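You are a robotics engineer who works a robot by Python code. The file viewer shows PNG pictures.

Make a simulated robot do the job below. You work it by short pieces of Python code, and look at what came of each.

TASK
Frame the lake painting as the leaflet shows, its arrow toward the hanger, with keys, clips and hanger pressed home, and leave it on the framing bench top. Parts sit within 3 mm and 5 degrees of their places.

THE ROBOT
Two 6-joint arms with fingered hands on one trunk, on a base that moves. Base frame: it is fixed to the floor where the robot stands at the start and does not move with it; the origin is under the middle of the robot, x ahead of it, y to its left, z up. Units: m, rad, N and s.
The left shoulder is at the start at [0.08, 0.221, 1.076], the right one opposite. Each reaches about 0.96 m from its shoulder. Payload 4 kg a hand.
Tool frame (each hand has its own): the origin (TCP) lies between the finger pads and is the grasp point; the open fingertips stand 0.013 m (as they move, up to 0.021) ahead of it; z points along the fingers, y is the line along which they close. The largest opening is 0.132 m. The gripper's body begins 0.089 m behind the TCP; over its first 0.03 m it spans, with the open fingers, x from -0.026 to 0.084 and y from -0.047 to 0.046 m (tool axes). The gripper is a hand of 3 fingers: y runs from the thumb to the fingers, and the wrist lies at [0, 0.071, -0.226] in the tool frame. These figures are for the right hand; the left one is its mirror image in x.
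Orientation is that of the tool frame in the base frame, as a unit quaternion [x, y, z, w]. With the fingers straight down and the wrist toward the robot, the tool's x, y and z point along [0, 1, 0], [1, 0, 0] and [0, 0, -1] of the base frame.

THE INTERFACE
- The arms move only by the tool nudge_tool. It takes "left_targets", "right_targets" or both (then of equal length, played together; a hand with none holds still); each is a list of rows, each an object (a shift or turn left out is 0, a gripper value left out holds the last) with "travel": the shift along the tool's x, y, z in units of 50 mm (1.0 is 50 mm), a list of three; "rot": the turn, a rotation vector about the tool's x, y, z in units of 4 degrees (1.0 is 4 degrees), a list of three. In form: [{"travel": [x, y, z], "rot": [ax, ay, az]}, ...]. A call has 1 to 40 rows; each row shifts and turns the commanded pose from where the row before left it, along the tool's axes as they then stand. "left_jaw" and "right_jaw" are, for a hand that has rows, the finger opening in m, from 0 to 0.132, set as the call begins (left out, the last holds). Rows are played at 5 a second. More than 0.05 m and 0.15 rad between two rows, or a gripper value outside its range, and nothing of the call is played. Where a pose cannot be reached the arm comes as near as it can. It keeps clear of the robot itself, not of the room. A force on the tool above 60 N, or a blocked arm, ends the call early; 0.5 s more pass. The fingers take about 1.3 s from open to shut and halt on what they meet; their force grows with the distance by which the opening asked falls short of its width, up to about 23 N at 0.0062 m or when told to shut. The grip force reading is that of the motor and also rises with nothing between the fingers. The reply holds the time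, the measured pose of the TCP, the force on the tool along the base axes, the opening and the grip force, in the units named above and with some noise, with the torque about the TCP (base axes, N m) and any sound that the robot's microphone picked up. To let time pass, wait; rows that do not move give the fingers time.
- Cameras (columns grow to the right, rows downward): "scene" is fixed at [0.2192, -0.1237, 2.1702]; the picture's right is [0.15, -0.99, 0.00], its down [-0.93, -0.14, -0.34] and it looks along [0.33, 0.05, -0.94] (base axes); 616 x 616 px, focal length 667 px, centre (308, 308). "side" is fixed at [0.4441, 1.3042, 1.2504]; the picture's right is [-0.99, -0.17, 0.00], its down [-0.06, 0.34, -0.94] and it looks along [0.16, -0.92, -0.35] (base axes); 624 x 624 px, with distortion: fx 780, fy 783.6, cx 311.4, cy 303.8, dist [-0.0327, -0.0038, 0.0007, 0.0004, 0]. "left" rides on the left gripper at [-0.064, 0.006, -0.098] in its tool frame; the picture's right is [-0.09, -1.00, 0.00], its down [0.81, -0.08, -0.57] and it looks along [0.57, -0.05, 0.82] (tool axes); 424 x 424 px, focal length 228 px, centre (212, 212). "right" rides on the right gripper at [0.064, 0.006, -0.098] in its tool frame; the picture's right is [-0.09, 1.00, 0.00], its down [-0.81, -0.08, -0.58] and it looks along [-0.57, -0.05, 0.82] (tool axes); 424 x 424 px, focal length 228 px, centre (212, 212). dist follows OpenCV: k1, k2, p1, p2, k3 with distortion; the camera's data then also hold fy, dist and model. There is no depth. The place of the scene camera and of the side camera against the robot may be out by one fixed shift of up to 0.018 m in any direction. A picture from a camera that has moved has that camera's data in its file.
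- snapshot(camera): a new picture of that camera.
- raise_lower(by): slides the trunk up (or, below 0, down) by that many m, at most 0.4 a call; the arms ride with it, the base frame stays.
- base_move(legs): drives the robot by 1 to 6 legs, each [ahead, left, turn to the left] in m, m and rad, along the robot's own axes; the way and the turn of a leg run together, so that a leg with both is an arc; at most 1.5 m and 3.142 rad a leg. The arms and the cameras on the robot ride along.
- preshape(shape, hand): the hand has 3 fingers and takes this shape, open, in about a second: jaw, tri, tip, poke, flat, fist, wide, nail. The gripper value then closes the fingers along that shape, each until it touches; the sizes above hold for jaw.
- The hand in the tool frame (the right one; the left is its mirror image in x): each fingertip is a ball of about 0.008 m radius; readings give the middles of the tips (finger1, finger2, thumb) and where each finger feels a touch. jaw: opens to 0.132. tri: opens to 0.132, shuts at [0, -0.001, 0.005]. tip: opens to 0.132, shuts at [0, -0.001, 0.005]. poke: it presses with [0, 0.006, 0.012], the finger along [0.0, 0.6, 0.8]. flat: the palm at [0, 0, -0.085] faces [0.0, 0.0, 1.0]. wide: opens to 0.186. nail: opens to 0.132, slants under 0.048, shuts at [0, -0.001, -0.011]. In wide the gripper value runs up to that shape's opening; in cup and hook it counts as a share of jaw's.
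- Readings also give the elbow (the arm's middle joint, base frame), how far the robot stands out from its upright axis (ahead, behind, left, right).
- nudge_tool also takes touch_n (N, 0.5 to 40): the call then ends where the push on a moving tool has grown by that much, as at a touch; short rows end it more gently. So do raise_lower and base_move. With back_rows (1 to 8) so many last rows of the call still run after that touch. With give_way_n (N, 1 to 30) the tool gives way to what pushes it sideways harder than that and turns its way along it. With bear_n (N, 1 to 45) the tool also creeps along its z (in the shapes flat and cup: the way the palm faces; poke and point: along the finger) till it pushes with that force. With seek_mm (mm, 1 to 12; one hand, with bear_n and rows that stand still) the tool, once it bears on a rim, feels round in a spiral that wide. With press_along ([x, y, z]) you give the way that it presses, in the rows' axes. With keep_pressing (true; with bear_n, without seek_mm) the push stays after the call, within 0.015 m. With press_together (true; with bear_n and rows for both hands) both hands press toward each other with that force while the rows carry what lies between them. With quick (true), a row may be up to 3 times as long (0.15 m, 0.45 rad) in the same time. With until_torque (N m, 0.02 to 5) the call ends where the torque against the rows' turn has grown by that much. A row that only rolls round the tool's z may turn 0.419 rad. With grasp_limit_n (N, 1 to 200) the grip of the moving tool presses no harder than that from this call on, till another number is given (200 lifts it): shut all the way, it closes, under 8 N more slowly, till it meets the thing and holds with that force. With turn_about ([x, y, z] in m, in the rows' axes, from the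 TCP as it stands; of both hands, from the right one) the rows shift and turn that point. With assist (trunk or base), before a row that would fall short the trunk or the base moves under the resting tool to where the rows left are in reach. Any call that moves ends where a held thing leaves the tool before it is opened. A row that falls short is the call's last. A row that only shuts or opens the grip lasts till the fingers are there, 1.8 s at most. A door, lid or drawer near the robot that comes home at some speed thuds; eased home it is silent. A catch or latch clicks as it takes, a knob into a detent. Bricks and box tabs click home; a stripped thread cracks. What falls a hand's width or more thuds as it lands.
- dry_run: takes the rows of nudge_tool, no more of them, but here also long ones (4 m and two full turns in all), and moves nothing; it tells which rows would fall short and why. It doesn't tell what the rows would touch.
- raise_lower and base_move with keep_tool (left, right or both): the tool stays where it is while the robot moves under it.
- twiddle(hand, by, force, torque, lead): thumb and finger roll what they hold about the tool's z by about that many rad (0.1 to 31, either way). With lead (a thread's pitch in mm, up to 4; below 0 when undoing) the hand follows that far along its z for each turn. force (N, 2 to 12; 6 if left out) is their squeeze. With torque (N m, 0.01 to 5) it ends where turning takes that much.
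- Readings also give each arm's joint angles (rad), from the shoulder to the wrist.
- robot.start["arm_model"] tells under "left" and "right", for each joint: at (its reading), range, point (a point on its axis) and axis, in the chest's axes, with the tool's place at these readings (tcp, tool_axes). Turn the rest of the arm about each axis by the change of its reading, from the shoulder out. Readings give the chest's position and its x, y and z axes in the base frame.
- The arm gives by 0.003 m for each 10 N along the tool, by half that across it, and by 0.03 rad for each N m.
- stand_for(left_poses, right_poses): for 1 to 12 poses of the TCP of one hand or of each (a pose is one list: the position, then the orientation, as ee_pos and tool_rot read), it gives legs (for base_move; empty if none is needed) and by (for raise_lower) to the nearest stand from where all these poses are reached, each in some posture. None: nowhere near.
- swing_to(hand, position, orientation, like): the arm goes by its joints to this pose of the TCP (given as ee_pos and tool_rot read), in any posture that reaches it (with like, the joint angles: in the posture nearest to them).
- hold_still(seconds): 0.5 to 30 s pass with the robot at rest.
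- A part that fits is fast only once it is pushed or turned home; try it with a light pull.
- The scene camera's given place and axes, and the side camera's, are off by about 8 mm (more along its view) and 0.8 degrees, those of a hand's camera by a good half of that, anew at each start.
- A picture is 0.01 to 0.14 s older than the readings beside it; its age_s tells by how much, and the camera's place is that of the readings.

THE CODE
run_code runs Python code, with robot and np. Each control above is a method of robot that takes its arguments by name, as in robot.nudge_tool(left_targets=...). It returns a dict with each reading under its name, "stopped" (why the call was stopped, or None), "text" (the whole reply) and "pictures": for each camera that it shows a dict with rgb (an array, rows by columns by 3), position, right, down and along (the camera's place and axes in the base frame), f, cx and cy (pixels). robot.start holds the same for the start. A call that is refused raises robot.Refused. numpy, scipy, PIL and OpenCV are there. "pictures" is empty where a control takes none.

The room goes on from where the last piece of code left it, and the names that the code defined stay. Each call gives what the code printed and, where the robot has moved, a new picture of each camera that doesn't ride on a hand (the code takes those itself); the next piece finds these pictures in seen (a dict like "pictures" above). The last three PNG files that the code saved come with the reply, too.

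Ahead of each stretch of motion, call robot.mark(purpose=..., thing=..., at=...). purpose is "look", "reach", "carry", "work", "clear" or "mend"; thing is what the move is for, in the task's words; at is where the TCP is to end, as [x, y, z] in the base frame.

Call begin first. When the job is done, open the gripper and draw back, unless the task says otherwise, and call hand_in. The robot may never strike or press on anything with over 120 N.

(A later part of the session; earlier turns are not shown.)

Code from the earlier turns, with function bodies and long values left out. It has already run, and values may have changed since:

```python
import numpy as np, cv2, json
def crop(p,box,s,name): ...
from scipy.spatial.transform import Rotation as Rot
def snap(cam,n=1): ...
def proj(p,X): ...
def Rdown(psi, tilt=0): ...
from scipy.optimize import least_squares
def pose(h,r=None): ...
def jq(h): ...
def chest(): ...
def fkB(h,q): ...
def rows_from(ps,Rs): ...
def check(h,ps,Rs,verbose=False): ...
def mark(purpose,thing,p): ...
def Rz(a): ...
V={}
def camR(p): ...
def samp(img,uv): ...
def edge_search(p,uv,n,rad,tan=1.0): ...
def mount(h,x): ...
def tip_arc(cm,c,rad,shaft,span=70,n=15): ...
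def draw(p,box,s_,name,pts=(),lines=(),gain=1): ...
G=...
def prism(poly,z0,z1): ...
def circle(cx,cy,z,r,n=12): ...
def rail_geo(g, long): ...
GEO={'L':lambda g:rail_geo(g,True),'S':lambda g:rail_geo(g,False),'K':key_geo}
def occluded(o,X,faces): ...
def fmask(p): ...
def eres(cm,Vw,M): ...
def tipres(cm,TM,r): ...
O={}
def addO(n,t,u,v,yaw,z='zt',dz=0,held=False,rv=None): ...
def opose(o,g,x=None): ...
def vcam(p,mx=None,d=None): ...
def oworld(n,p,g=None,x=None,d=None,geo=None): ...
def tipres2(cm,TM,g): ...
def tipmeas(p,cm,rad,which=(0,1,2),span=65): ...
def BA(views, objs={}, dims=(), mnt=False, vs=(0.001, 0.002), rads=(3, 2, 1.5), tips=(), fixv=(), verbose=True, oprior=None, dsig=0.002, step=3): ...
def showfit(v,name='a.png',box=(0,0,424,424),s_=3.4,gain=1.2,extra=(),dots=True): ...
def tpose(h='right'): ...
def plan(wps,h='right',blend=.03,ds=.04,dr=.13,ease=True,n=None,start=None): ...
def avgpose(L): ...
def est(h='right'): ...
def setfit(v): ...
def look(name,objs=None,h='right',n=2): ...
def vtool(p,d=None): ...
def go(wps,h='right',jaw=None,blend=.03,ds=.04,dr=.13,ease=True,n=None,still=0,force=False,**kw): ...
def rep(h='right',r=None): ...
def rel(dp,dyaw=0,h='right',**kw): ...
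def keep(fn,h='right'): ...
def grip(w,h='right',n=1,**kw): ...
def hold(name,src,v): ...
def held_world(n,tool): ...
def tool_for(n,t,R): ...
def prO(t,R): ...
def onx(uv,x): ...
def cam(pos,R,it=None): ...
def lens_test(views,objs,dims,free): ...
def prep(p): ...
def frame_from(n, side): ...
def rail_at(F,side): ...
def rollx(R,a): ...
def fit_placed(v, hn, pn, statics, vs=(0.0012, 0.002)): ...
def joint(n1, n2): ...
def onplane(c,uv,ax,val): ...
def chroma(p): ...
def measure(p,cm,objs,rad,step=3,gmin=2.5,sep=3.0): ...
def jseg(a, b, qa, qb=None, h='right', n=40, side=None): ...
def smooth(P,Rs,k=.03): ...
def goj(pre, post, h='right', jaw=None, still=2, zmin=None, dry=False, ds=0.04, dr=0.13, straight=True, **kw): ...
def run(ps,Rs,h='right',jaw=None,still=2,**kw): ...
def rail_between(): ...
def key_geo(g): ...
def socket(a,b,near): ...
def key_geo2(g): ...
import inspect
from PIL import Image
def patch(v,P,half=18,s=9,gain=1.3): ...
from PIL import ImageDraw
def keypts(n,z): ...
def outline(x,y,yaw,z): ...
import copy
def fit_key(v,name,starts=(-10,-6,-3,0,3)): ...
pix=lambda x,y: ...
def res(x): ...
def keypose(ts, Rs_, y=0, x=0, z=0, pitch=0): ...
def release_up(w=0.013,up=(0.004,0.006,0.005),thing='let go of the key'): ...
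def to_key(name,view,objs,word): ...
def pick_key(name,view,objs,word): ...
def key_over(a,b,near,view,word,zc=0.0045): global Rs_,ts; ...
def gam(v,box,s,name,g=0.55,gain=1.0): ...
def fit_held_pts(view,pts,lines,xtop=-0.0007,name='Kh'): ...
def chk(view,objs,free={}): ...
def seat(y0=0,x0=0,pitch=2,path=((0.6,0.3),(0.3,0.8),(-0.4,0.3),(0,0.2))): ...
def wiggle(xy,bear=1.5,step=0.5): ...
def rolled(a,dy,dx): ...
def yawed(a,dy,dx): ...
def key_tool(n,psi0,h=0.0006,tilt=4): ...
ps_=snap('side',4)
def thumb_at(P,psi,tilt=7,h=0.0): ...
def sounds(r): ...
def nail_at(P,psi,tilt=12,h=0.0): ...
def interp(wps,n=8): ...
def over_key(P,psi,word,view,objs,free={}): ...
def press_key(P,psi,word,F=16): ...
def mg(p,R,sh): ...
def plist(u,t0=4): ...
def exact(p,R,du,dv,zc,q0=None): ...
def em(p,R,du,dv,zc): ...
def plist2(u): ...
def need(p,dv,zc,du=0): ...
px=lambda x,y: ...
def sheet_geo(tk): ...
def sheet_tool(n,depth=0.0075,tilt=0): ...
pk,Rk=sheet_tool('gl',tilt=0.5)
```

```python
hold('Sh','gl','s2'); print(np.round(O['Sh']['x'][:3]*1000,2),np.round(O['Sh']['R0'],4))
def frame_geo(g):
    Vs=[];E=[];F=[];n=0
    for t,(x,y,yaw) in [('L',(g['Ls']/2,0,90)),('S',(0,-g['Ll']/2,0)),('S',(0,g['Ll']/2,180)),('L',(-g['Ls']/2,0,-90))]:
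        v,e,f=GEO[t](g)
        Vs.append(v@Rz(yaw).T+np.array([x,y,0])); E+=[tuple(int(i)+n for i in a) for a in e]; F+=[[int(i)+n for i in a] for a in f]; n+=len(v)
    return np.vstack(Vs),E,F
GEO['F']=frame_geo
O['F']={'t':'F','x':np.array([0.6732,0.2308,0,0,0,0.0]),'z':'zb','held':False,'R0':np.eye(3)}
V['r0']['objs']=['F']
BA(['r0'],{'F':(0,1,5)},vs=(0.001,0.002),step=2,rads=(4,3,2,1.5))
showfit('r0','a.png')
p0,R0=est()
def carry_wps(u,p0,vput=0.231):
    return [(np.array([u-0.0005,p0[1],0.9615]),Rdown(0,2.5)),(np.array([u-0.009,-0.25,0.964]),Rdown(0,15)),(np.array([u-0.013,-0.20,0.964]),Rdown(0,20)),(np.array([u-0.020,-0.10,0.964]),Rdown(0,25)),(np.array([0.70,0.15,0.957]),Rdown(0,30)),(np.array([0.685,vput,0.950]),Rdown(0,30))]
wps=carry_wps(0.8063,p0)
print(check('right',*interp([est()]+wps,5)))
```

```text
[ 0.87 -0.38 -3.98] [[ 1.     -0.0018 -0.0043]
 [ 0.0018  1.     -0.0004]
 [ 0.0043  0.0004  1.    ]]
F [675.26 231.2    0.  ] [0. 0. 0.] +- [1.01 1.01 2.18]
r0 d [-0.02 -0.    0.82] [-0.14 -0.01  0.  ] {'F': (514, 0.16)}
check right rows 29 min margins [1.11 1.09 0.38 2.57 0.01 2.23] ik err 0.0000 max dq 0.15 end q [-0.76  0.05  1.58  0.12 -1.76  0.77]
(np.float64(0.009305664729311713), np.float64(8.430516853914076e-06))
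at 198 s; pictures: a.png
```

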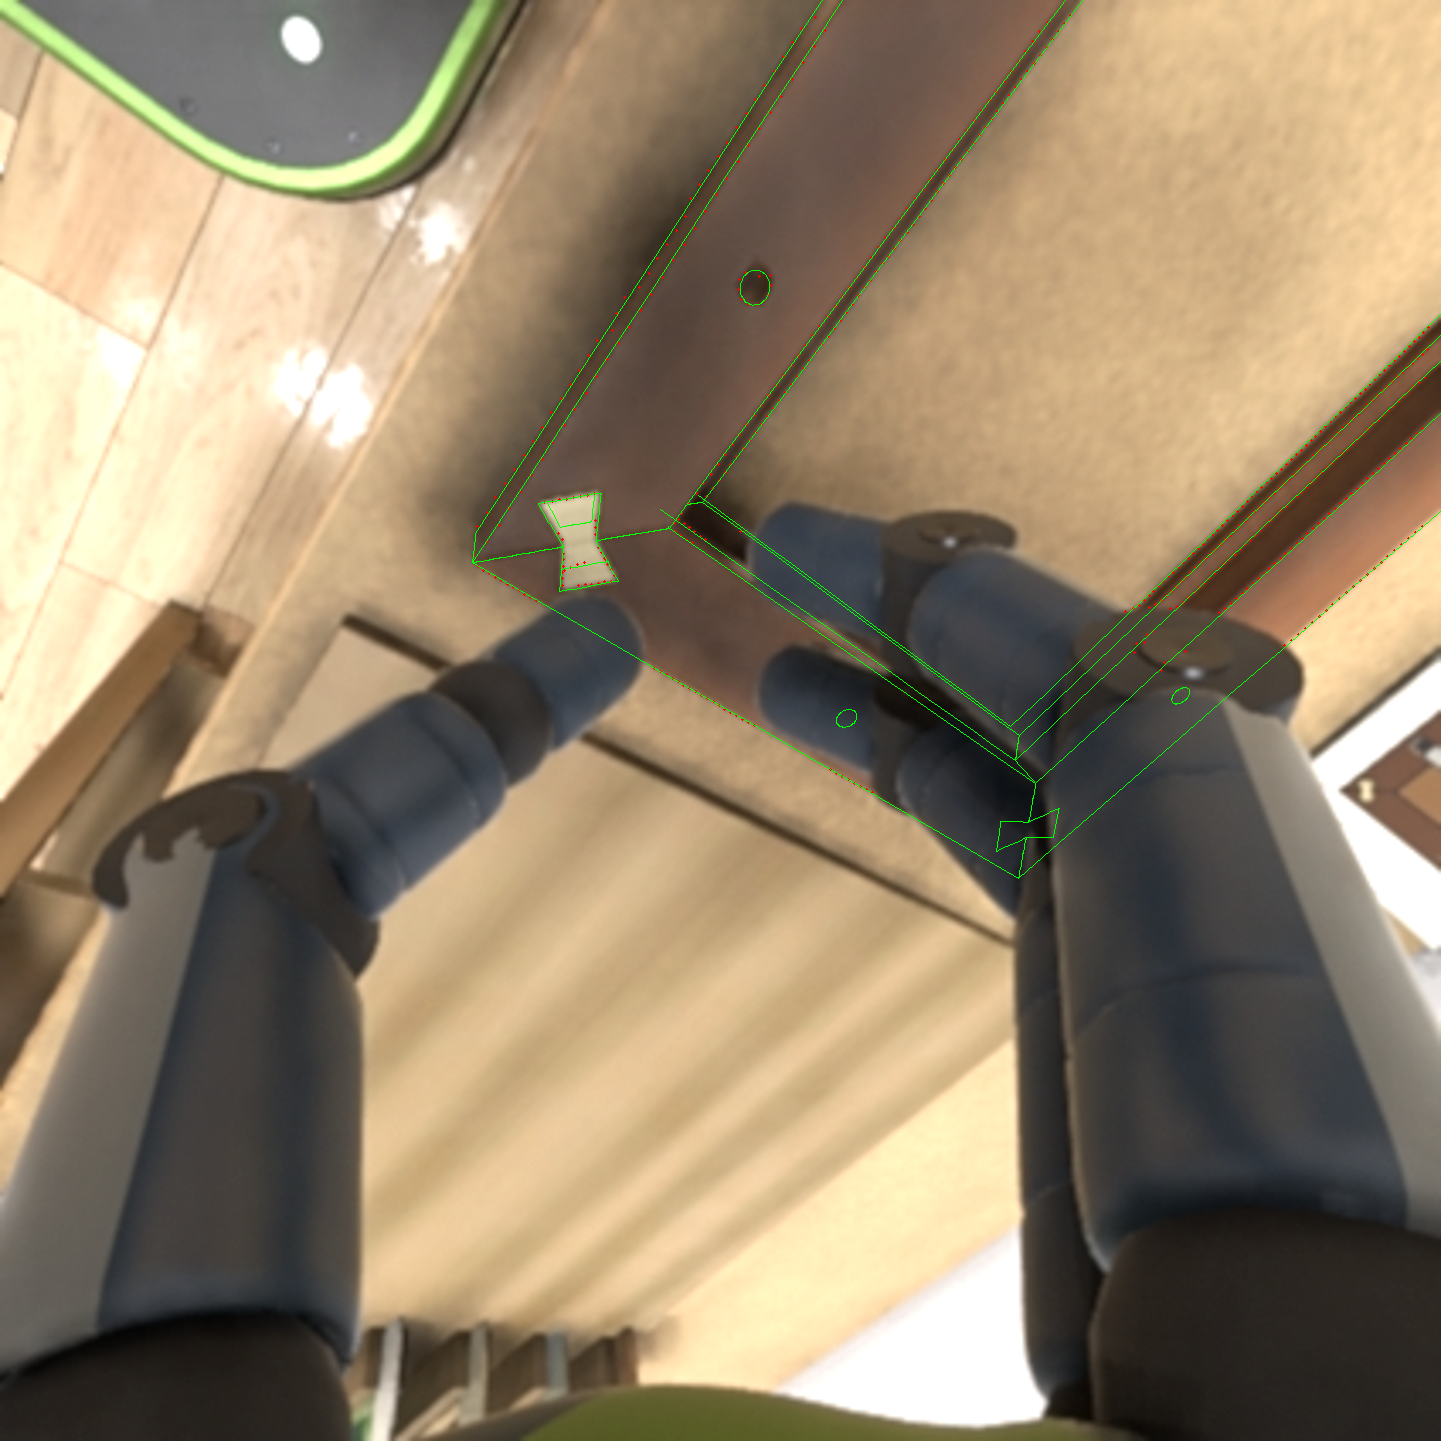

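```python
mark('carry','glass into the frame',[0.685,0.231,0.93])
r=go([wps[0]],ds=0.010,still=1)
look('s3',['mt','pt','bk'],n=3)
BA(['s3'],{},vs=(0.001,0.002),step=2,rads=(3,2,1.5)); setfit('s3')
V['s3']['objs']=['Sh','mt','pt','bk']
showfit('s3','a.png',dots=False)
ps_=snap('side',4); crop(ps_,(250,110,380,240),7,'b.png')
```

```text
check right rows 5 min margins [ 1.42  1.02 -0.34  2.58  0.29  2.61] ik err 0.0013 max dq 0.21 end q [ 0.44  1.14 -0.31 -0.27 -1.44 -0.33]
Traceback (most recent call last):
  File "code143", line 2, in <module>
    r=go([wps[0]],ds=0.010,still=1)
  File "code30", line 24, in go
    if (m<0.0 or e>.002) and not force: raise RuntimeError('path not in reach')
                                        ^^^^^^^^^^^^^^^^^^^^^^^^^^^^^^^^^^^^^^^
RuntimeError: path not in reach
at 198 s; pictures: none, as the robot has not moved
```

```python
print(jq('right'),chest()[0],est()[0],pose('right')[0],fkB('right',jq('right'))[0])
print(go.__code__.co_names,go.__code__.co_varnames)
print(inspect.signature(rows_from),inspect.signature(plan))
rows=[{'travel':[0,0,-0.14],'rot':[0,0,0]}]*4
print(robot.dry_run(right_targets=rows)['text'][-400:])
```

```text
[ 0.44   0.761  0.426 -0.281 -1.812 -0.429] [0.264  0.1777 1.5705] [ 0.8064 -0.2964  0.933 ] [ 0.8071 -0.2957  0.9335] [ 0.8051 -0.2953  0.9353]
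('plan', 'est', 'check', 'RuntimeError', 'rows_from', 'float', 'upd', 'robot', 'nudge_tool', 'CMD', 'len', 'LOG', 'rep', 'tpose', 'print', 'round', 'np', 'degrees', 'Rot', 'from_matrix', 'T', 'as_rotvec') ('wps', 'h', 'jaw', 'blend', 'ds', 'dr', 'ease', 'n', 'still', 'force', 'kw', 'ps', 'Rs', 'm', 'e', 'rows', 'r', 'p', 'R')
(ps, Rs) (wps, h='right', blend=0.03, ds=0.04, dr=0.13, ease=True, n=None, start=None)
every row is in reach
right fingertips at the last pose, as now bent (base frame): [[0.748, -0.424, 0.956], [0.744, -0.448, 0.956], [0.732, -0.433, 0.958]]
at 198 s; pictures: scene, side
```

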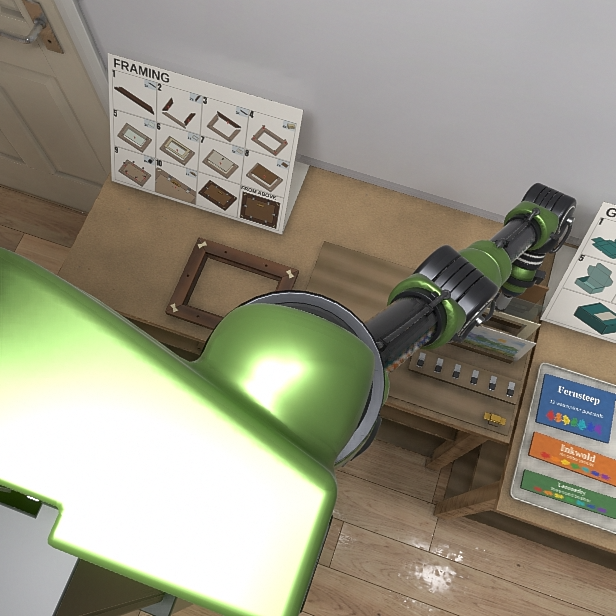

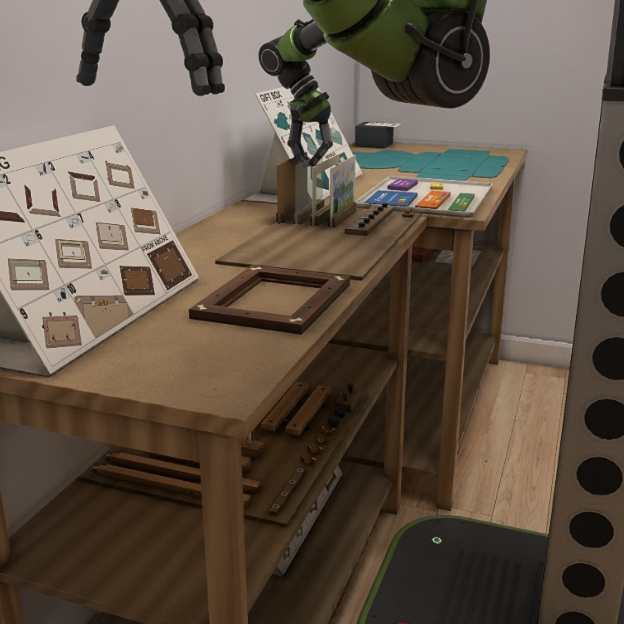

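```python
mark('carry','glass into the frame',[0.685,0.231,0.93])
r=go([wps[0]],ds=0.010,still=1,force=True)
look('s3',['mt','pt','bk'],n=3)
BA(['s3'],{},vs=(0.001,0.002),step=2,rads=(3,2,1.5)); setfit('s3')
V['s3']['objs']=['Sh','mt','pt','bk']
showfit('s3','a.png',dots=False)
ps_=snap('side',4); crop(ps_,(250,110,380,240),7,'b.png')
```

```text
check right rows 5 min margins [ 1.42  1.02 -0.34  2.58  0.29  2.61] ik err 0.0013 max dq 0.21 end q [ 0.44  1.14 -0.31 -0.27 -1.44 -0.33]
t 199.8 right p [ 0.805  -0.2944  0.9613] psi 0.2 F [ 0.3 -0.1 -0.6] w 0.0002 grip 13.9 stopped None
    {'right_touch': [[0.0123, 0.0012, 0.0041], [-0.0118, 0.0011, 0.0036], [0.0001, -0.0007, 0.0038]]}
   cam [ 0.804  -0.2954  0.9605] err mm [-1.8  0.9 -1. ] deg [-0.1  -0.72  0.32]
s3 d [ 0.34  0.61 -0.48] [-0.17  0.66 -0.07] {'mt': (183, 0.31), 'pt': (119, 0.5), 'bk': (182, 0.15)}
at 200 s; pictures: scene, side, a.png, b.png
```

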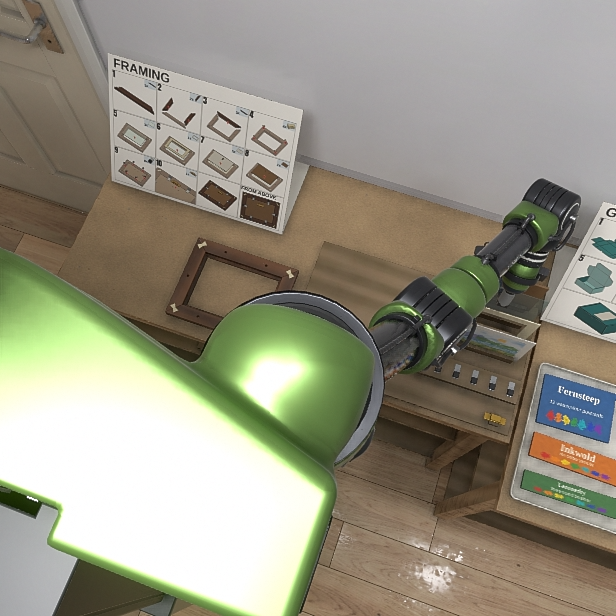

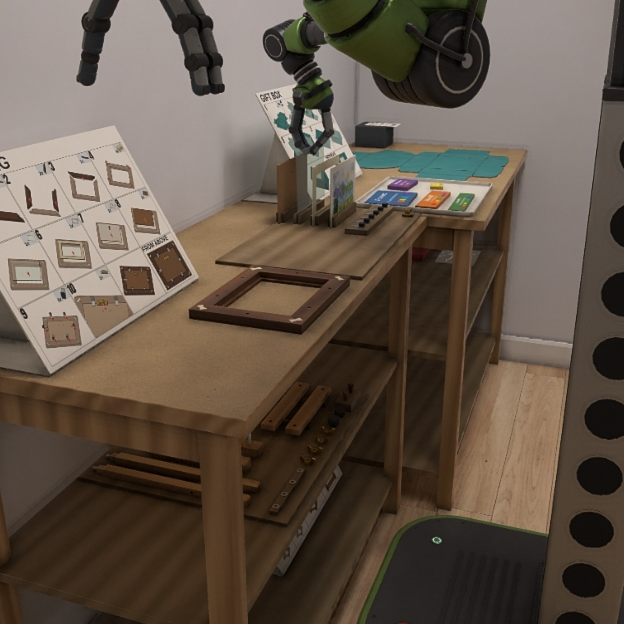

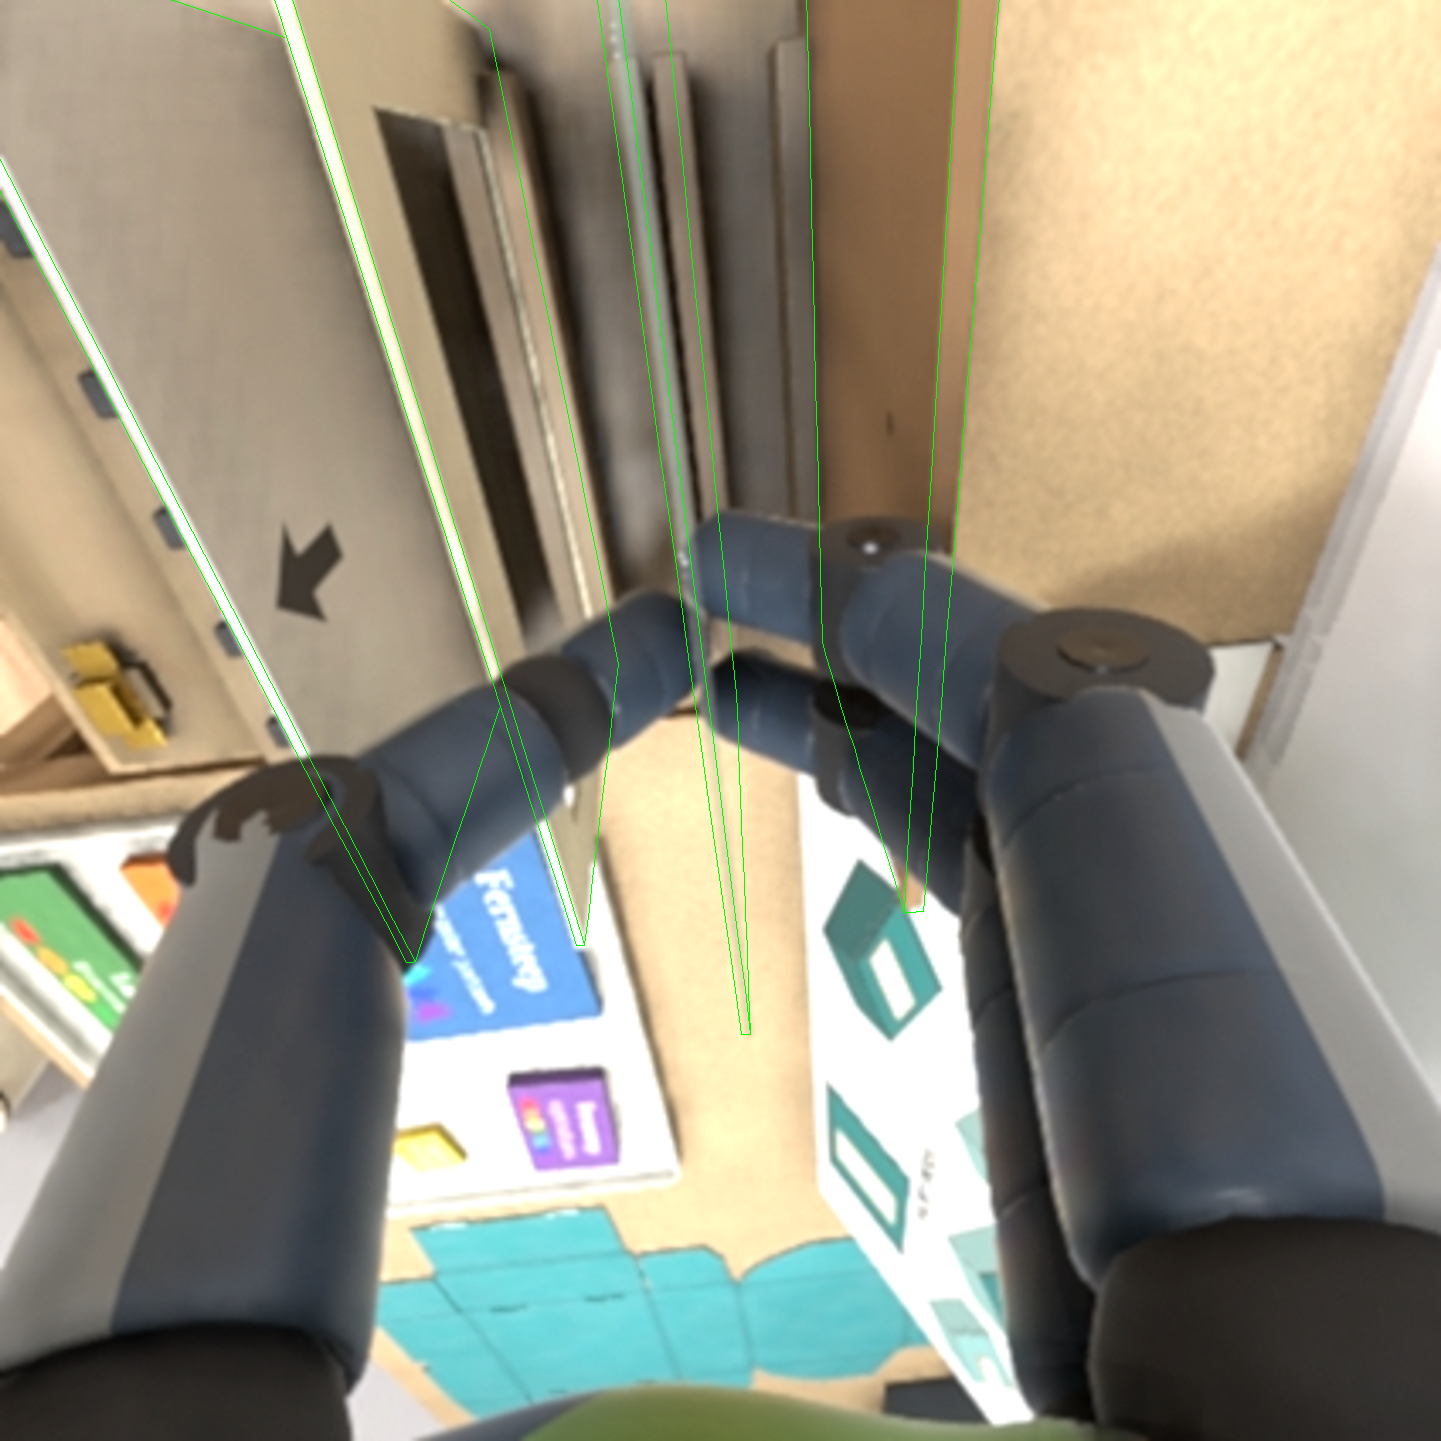

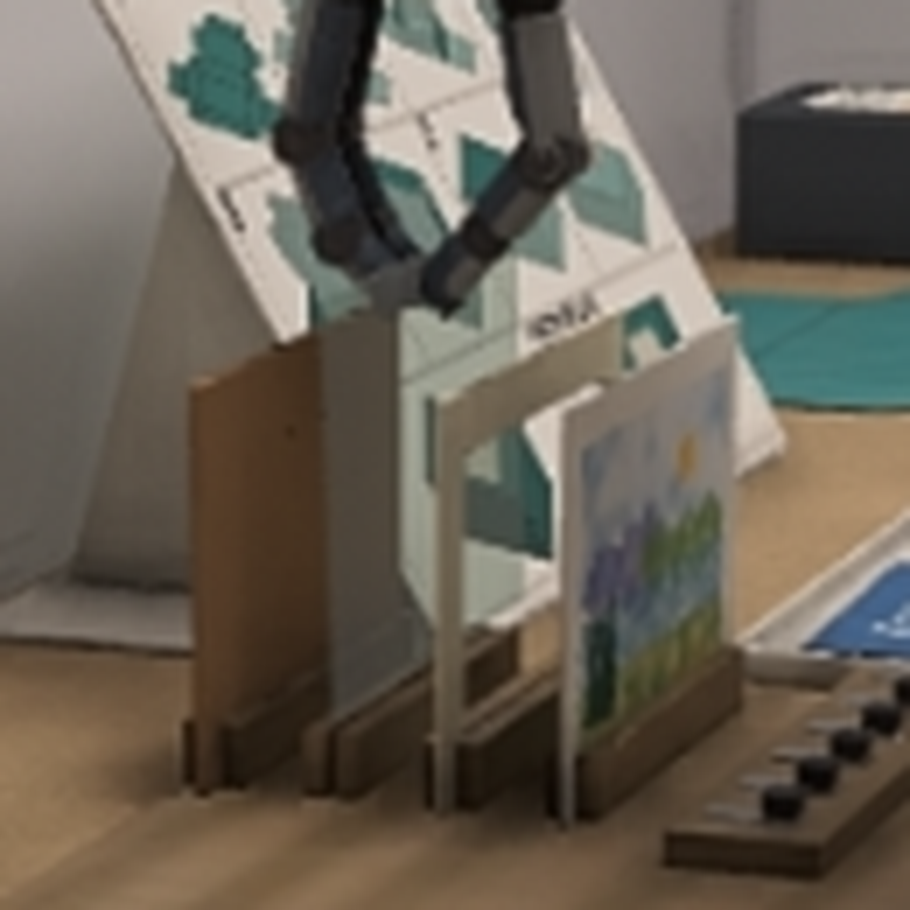

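```python
V['s3']['d']=V['s3']['d']*0; setfit('s3')
wps=carry_wps(0.8063,est()[0],vput=0.2305)[1:]
wps[-1]=(np.array([0.690,0.2305,0.952]),Rdown(0,30))
r=go(wps,ds=0.035,dr=0.07,blend=0.03,still=2)
look('s4',['F'],n=4)
BA(['s4'],{'F':(0,1,5)},vs=(0.001,0.002),step=2,rads=(4,3,2,1.5)); setfit('s4')
V['s4']['objs']=['F','Sh']
showfit('s4','a.png')
ps_=snap('side',4); crop(ps_,(170,150,370,350),5,'b.png')
pc_=snap('scene',4); crop(pc_,(150,190,330,370),5.5,'c.png')
```

```text
check right rows 19 min margins [1.12 1.09 0.71 2.57 0.01 2.24] ik err 0.0000 max dq 0.16 end q [-0.75  0.06  1.57  0.12 -1.76  0.76]
t 204.7 right p [0.6898 0.2309 0.9518] psi 0.4 F [ 0.2  0.3 -0.7] w 0.0001 grip 13.5 stopped None
    {'right_touch': [[0.0118, 0.0013, 0.0036], [-0.0109, 0.0013, 0.005], [-0.0002, 0.0, 0.0037]]}
   cam [0.6887 0.2311 0.9489] err mm [-1.3  0.6 -3.1] deg [-0.11 -0.11  0.4 ]
F [674.29 232.3    0.  ] [ 0.    0.   -0.41] +- [1.04 1.06 2.29]
s4 d [ 0.01 -0.01 -0.6 ] [-0.12  0.12  0.  ] {'F': (293, 0.15)}
at 205 s; pictures: scene, side, a.png, b.png, c.png
```

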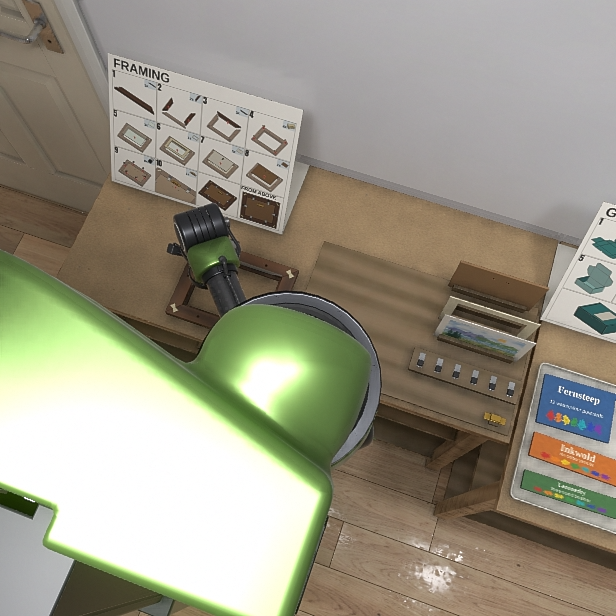

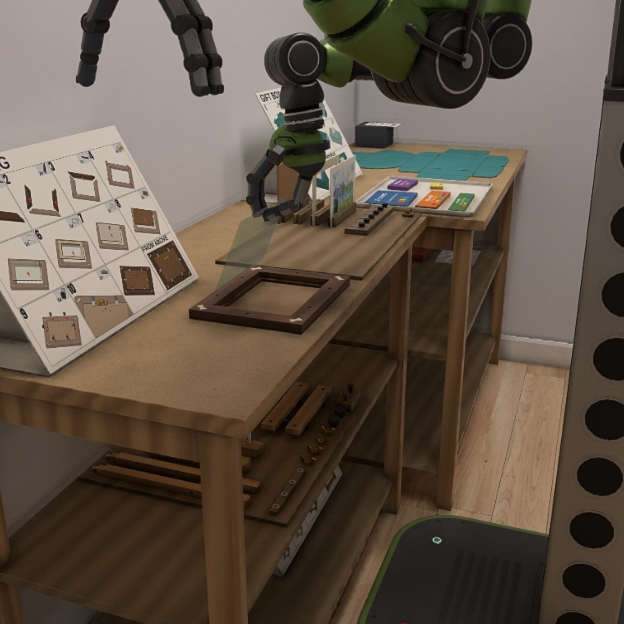

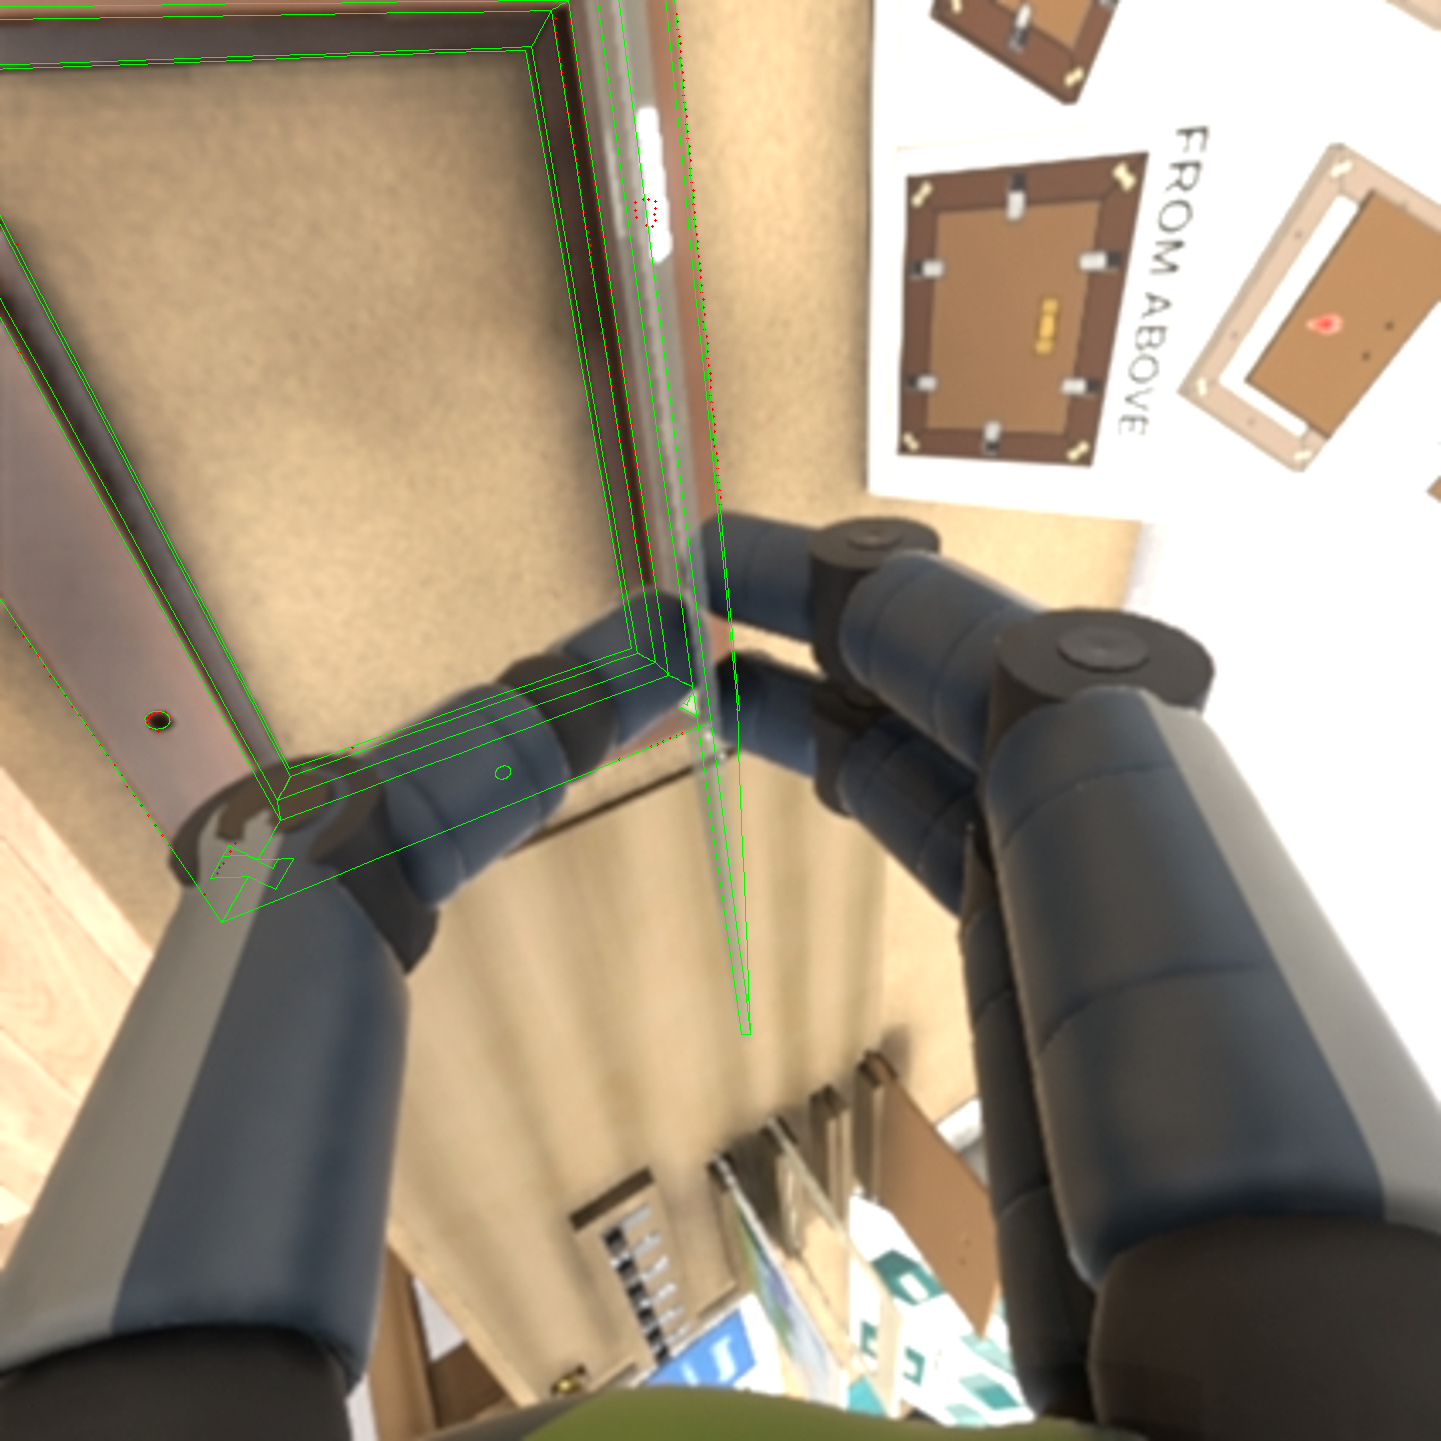

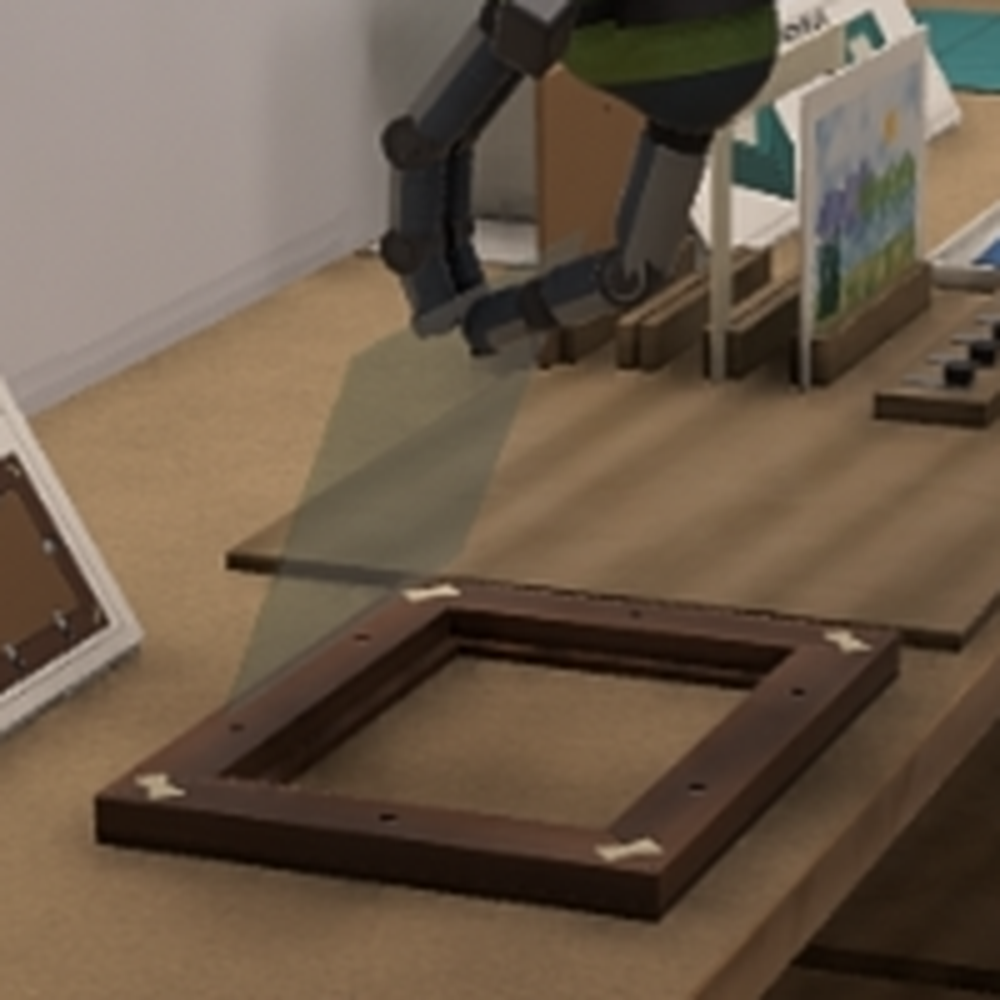

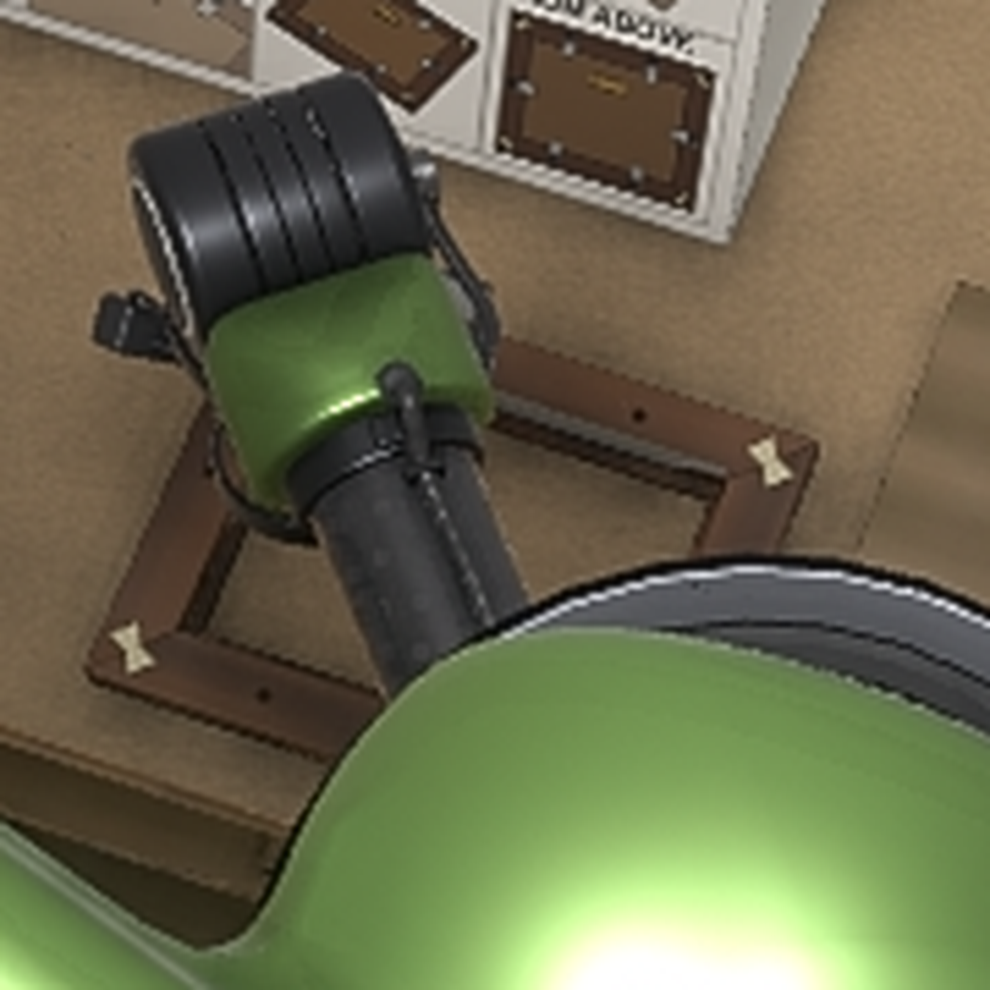

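```python
Sh0=copy.deepcopy(O['Sh'])
def set_droop(th,y=0.0004):
    Rr=Rot.from_rotvec([np.radians(th),0,0]).as_matrix(); piv=np.array([0,y,0.004])
    t0=Sh0['x'][:3].copy(); t0[1]=y
    O['Sh']['x'][:]=np.r_[piv+Rr@(t0-piv),0,0,0]; O['Sh']['R0']=Rr@Sh0['R0']
set_droop(6.5)
V['s4']['objs']=['Sh']
showfit('s4','a.png',box=(140,0,260,320),s_=4.4,dots=False,gain=1.1)
gam('s4',(140,0,260,320),4.4,'b.png',1.0,1.1)
print(prO(*held_world('Sh',est())))
```

```text
[688.78 231.59 954.52] yaw 89.98 tilt [ 0.31 22.77]
at 205 s; pictures: a.png, b.png
```

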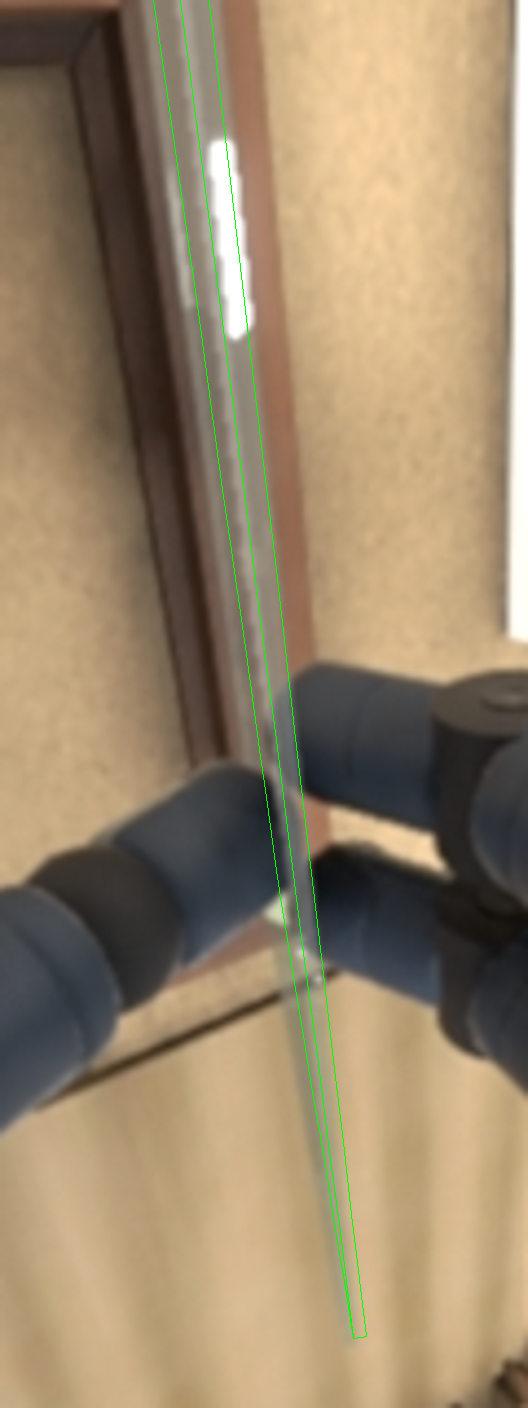

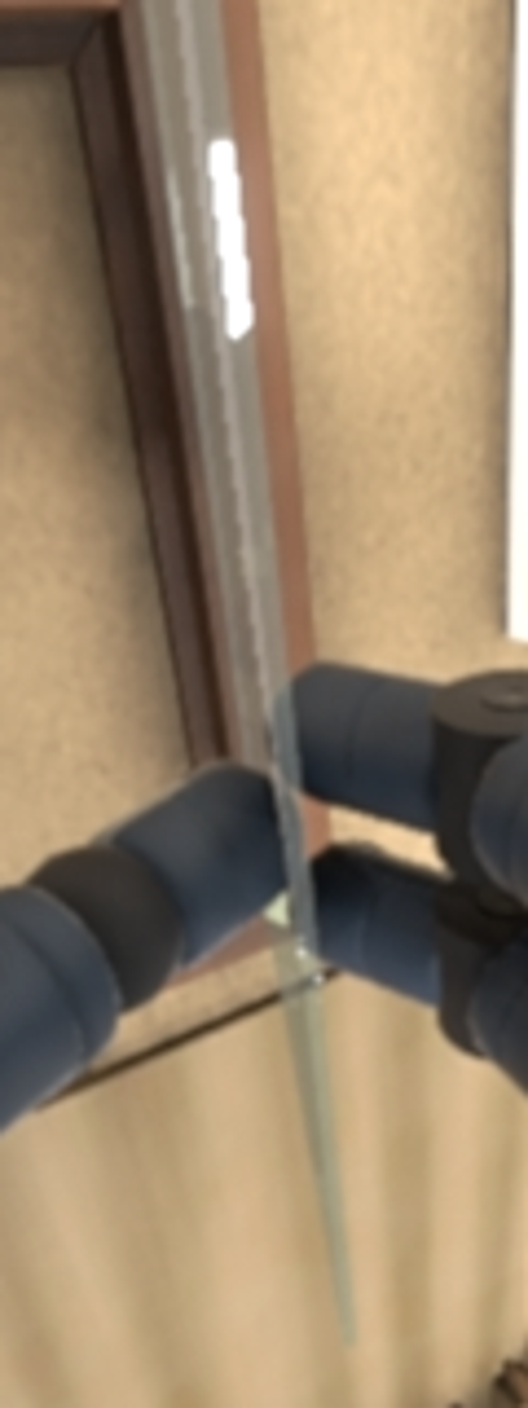

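```python
def set_sheet(th,yaw=0,y=0.0004,dx=0,inpl=0):
    Rr=Rot.from_rotvec([np.radians(th),0,0]).as_matrix()@Rot.from_rotvec([0,0,np.radians(yaw)]).as_matrix()@Rot.from_rotvec([0,np.radians(inpl),0]).as_matrix(); piv=np.array([0,y,0.004])
    t0=Sh0['x'][:3].copy(); t0[1]=y; t0[0]+=dx
    O['Sh']['x'][:]=np.r_[piv+Rr@(t0-piv),0,0,0]; O['Sh']['R0']=Rr@Sh0['R0']
def fit_sheet_lines(view,lines,x0=(8,1,0.0004)):
    c=vcam(V[view]); tool=vtool(V[view])
    def res(x):
        set_sheet(*x); t,R=held_world('Sh',tool); out=[]
        for P,Q,q in lines:
            a,b=np.array(proj(c,t+R@np.array(P))),np.array(proj(c,t+R@np.array(Q))); n=np.array([b[1]-a[1],a[0]-b[0]]); n/=np.linalg.norm(n)
            out.append(n@(q-a))
        return np.array(out)
    s=least_squares(res,x0,x_scale=[1,1,1e-3]); set_sheet(*s.x); print('droop,yaw,y',np.round(s.x,4),'res',np.round(s.fun,2)); return s.x
cp=lambda x,y:np.array([140+x/4.4-0.5,y/4.4-0.5])
l,h,t=G['Lg']/2,G['Hg'],G['tg']/2
TE=((0.06,t,0),(-l,t,0)); BE=((0.06,-t,h),(-l,-t,h)); SE=((-l,-t,0),(-l,-t,h))
xs=fit_sheet_lines('s4',[(*TE,cp(222,10)),(*TE,cp(256,350)),(*TE,cp(285,650)),(*TE,cp(356,1330)),(*BE,cp(135,10)),(*BE,cp(183,360)),(*BE,cp(226,680)),(*SE,cp(284,1010)),(*SE,cp(318,1200))])
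showfit('s4','a.png',box=(140,0,260,320),s_=4.4,dots=False,gain=1.1)
t_,R_=held_world('Sh',est())
for nm,P in [('BL',(l,0,h)),('BR',(-l,0,h)),('TL',(l,0,0)),('TR',(-l,0,0))]: print(nm,np.round((t_+R_@np.array(P))*1000,1))
Fc=O['F']['x']; print('frame',Fc, 'far wall',Fc[0]+G['Ls']/2-G['W'],'side walls',Fc[1]-G['Ll']/2+G['W'],Fc[1]+G['Ll']/2-G['W'])
pc_=snap('scene',12); print(pc_['position'])
crop(pc_,(255,250,305,290),20,'c.png')
```

```text
droop,yaw,y [ 8.5101  0.8261 -0.0003] res [ 0.27  0.03 -0.41 -0.22  0.06 -0.13 -0.52 -0.86 -0.07]
BL [737.3 321.4 832.9]
BR [734.8 140.4 833. ]
TL [689.7 322.1 954.2]
TR [687.2 141.1 954.3]
frame [ 0.6743  0.2323  0.      0.      0.     -0.0071] far wall 0.7406445390516739 side walls 0.14082116680442067 0.3237759894975296
[ 0.2192 -0.1237  2.1702]
at 205 s; pictures: a.png, c.png
```

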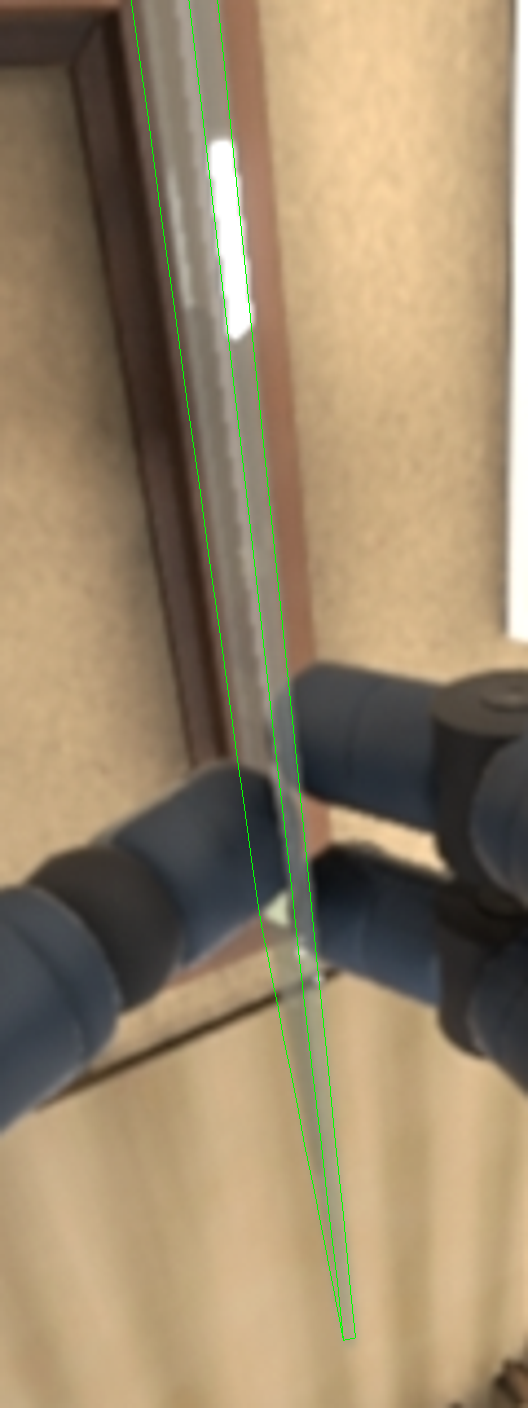

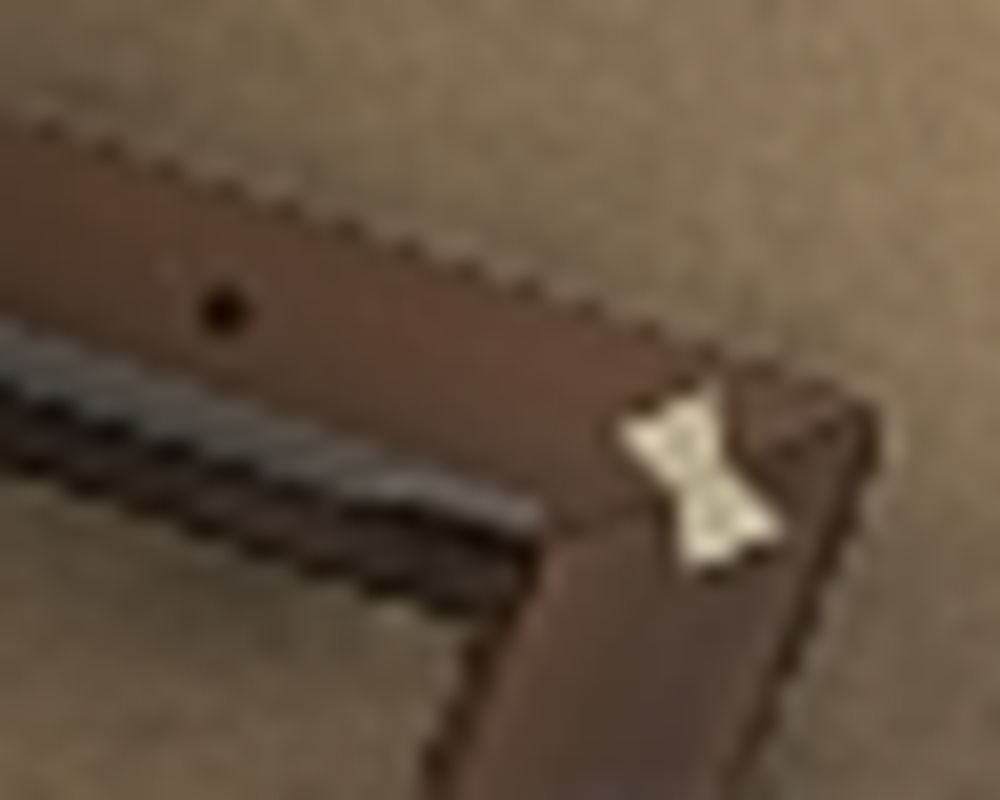

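```python
import cv2
from scipy.ndimage import map_coordinates as mc
def scene_fit(pc,keys=((1,-1),(-1,1))):
    # image shift of the fixed camera from the bright keys
    im=np.asarray(pc['rgb']).astype(float).mean(2); tF,RF=oworld_F(); sh=[]
    for a,b in keys:
        P=tF+RF@np.array([a*(G['Ls']/2-G['ys']),b*(G['Ll']/2-G['ys']),G['H']])
        q=np.array(proj(pc,P)); g=q+SHIFT0
        for it in range(4):
            x0,y0=np.round(g).astype(int); w=im[y0-6:y0+7,x0-6:x0+7]
            thr=np.percentile(w,50)+0.25*(w.max()-np.percentile(w,50)); ww=np.clip(w-thr,0,None)
            yy,xx=np.mgrid[y0-6:y0+7,x0-6:x0+7]; g=np.array([(ww*xx).sum(),(ww*yy).sum()])/ww.sum()
        sh.append(g-q); print('key',a,b,np.round(g,2),'shift',np.round(g-q,2))
    return sh
def oworld_F(): x=O['F']['x']; return np.array([x[0],x[1],G['zb']]),Rz(np.degrees(x[5]))
tF,RF=oworld_F()
print(proj(pc_,tF+RF@np.array([G['Ls']/2-G['ys'],-G['Ll']/2+G['ys'],G['H']])))
SHIFT0=np.array([289.5,273.7])-np.array(proj(pc_,tF+RF@np.array([G['Ls']/2-G['ys'],-G['Ll']/2+G['ys'],G['H']])))
sh=scene_fit(pc_)
def scene_overlay(pc,shift,box,s,name,segs,gain=1.5):
    im=Image.fromarray(np.clip(np.asarray(pc['rgb'])*gain,0,255).astype(np.uint8)).crop(box).resize((int((box[2]-box[0])*s),int((box[3]-box[1])*s)),Image.BICUBIC)
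    d=ImageDraw.Draw(im)
    for P,Q,col in segs:
        a=(np.array(proj(pc,P))+shift+0.5-box[:2])*s; b=(np.array(proj(pc,Q))+shift+0.5-box[:2])*s
        d.line([tuple(a),tuple(b)],fill=col)
    im.save(name)
def frame_segs():
    tF,RF=oworld_F(); out=[]
    for w in (0,G['W']):
        a,b=G['Ls']/2-w,G['Ll']/2-w; P=[tF+RF@np.array([x,y,G['H']]) for x,y in [(a,b),(a,-b),(-a,-b),(-a,b),(a,b)]]
        out+=[(P[i],P[i+1],'lime') for i in range(4)]
    return out
def sheet_segs():
    t_,R_=held_world('Sh',est()); l,h=G['Lg']/2,G['Hg']
    P=[t_+R_@np.array(p) for p in [(l,0,0),(-l,0,0),(-l,0,h),(l,0,h),(l,0,0)]]
    return [(P[i],P[i+1],'cyan') for i in range(4)]
scene_overlay(pc_,sh[0],(255,250,305,290),20,'c.png',frame_segs()+sheet_segs())
```

```text
[231.3724 273.2279]
key 1 -1 [289.55 273.54] shift [58.18  0.31]
key -1 1 [182.73 330.6 ] shift [61.67  3.85]
at 205 s; pictures: c.png
```

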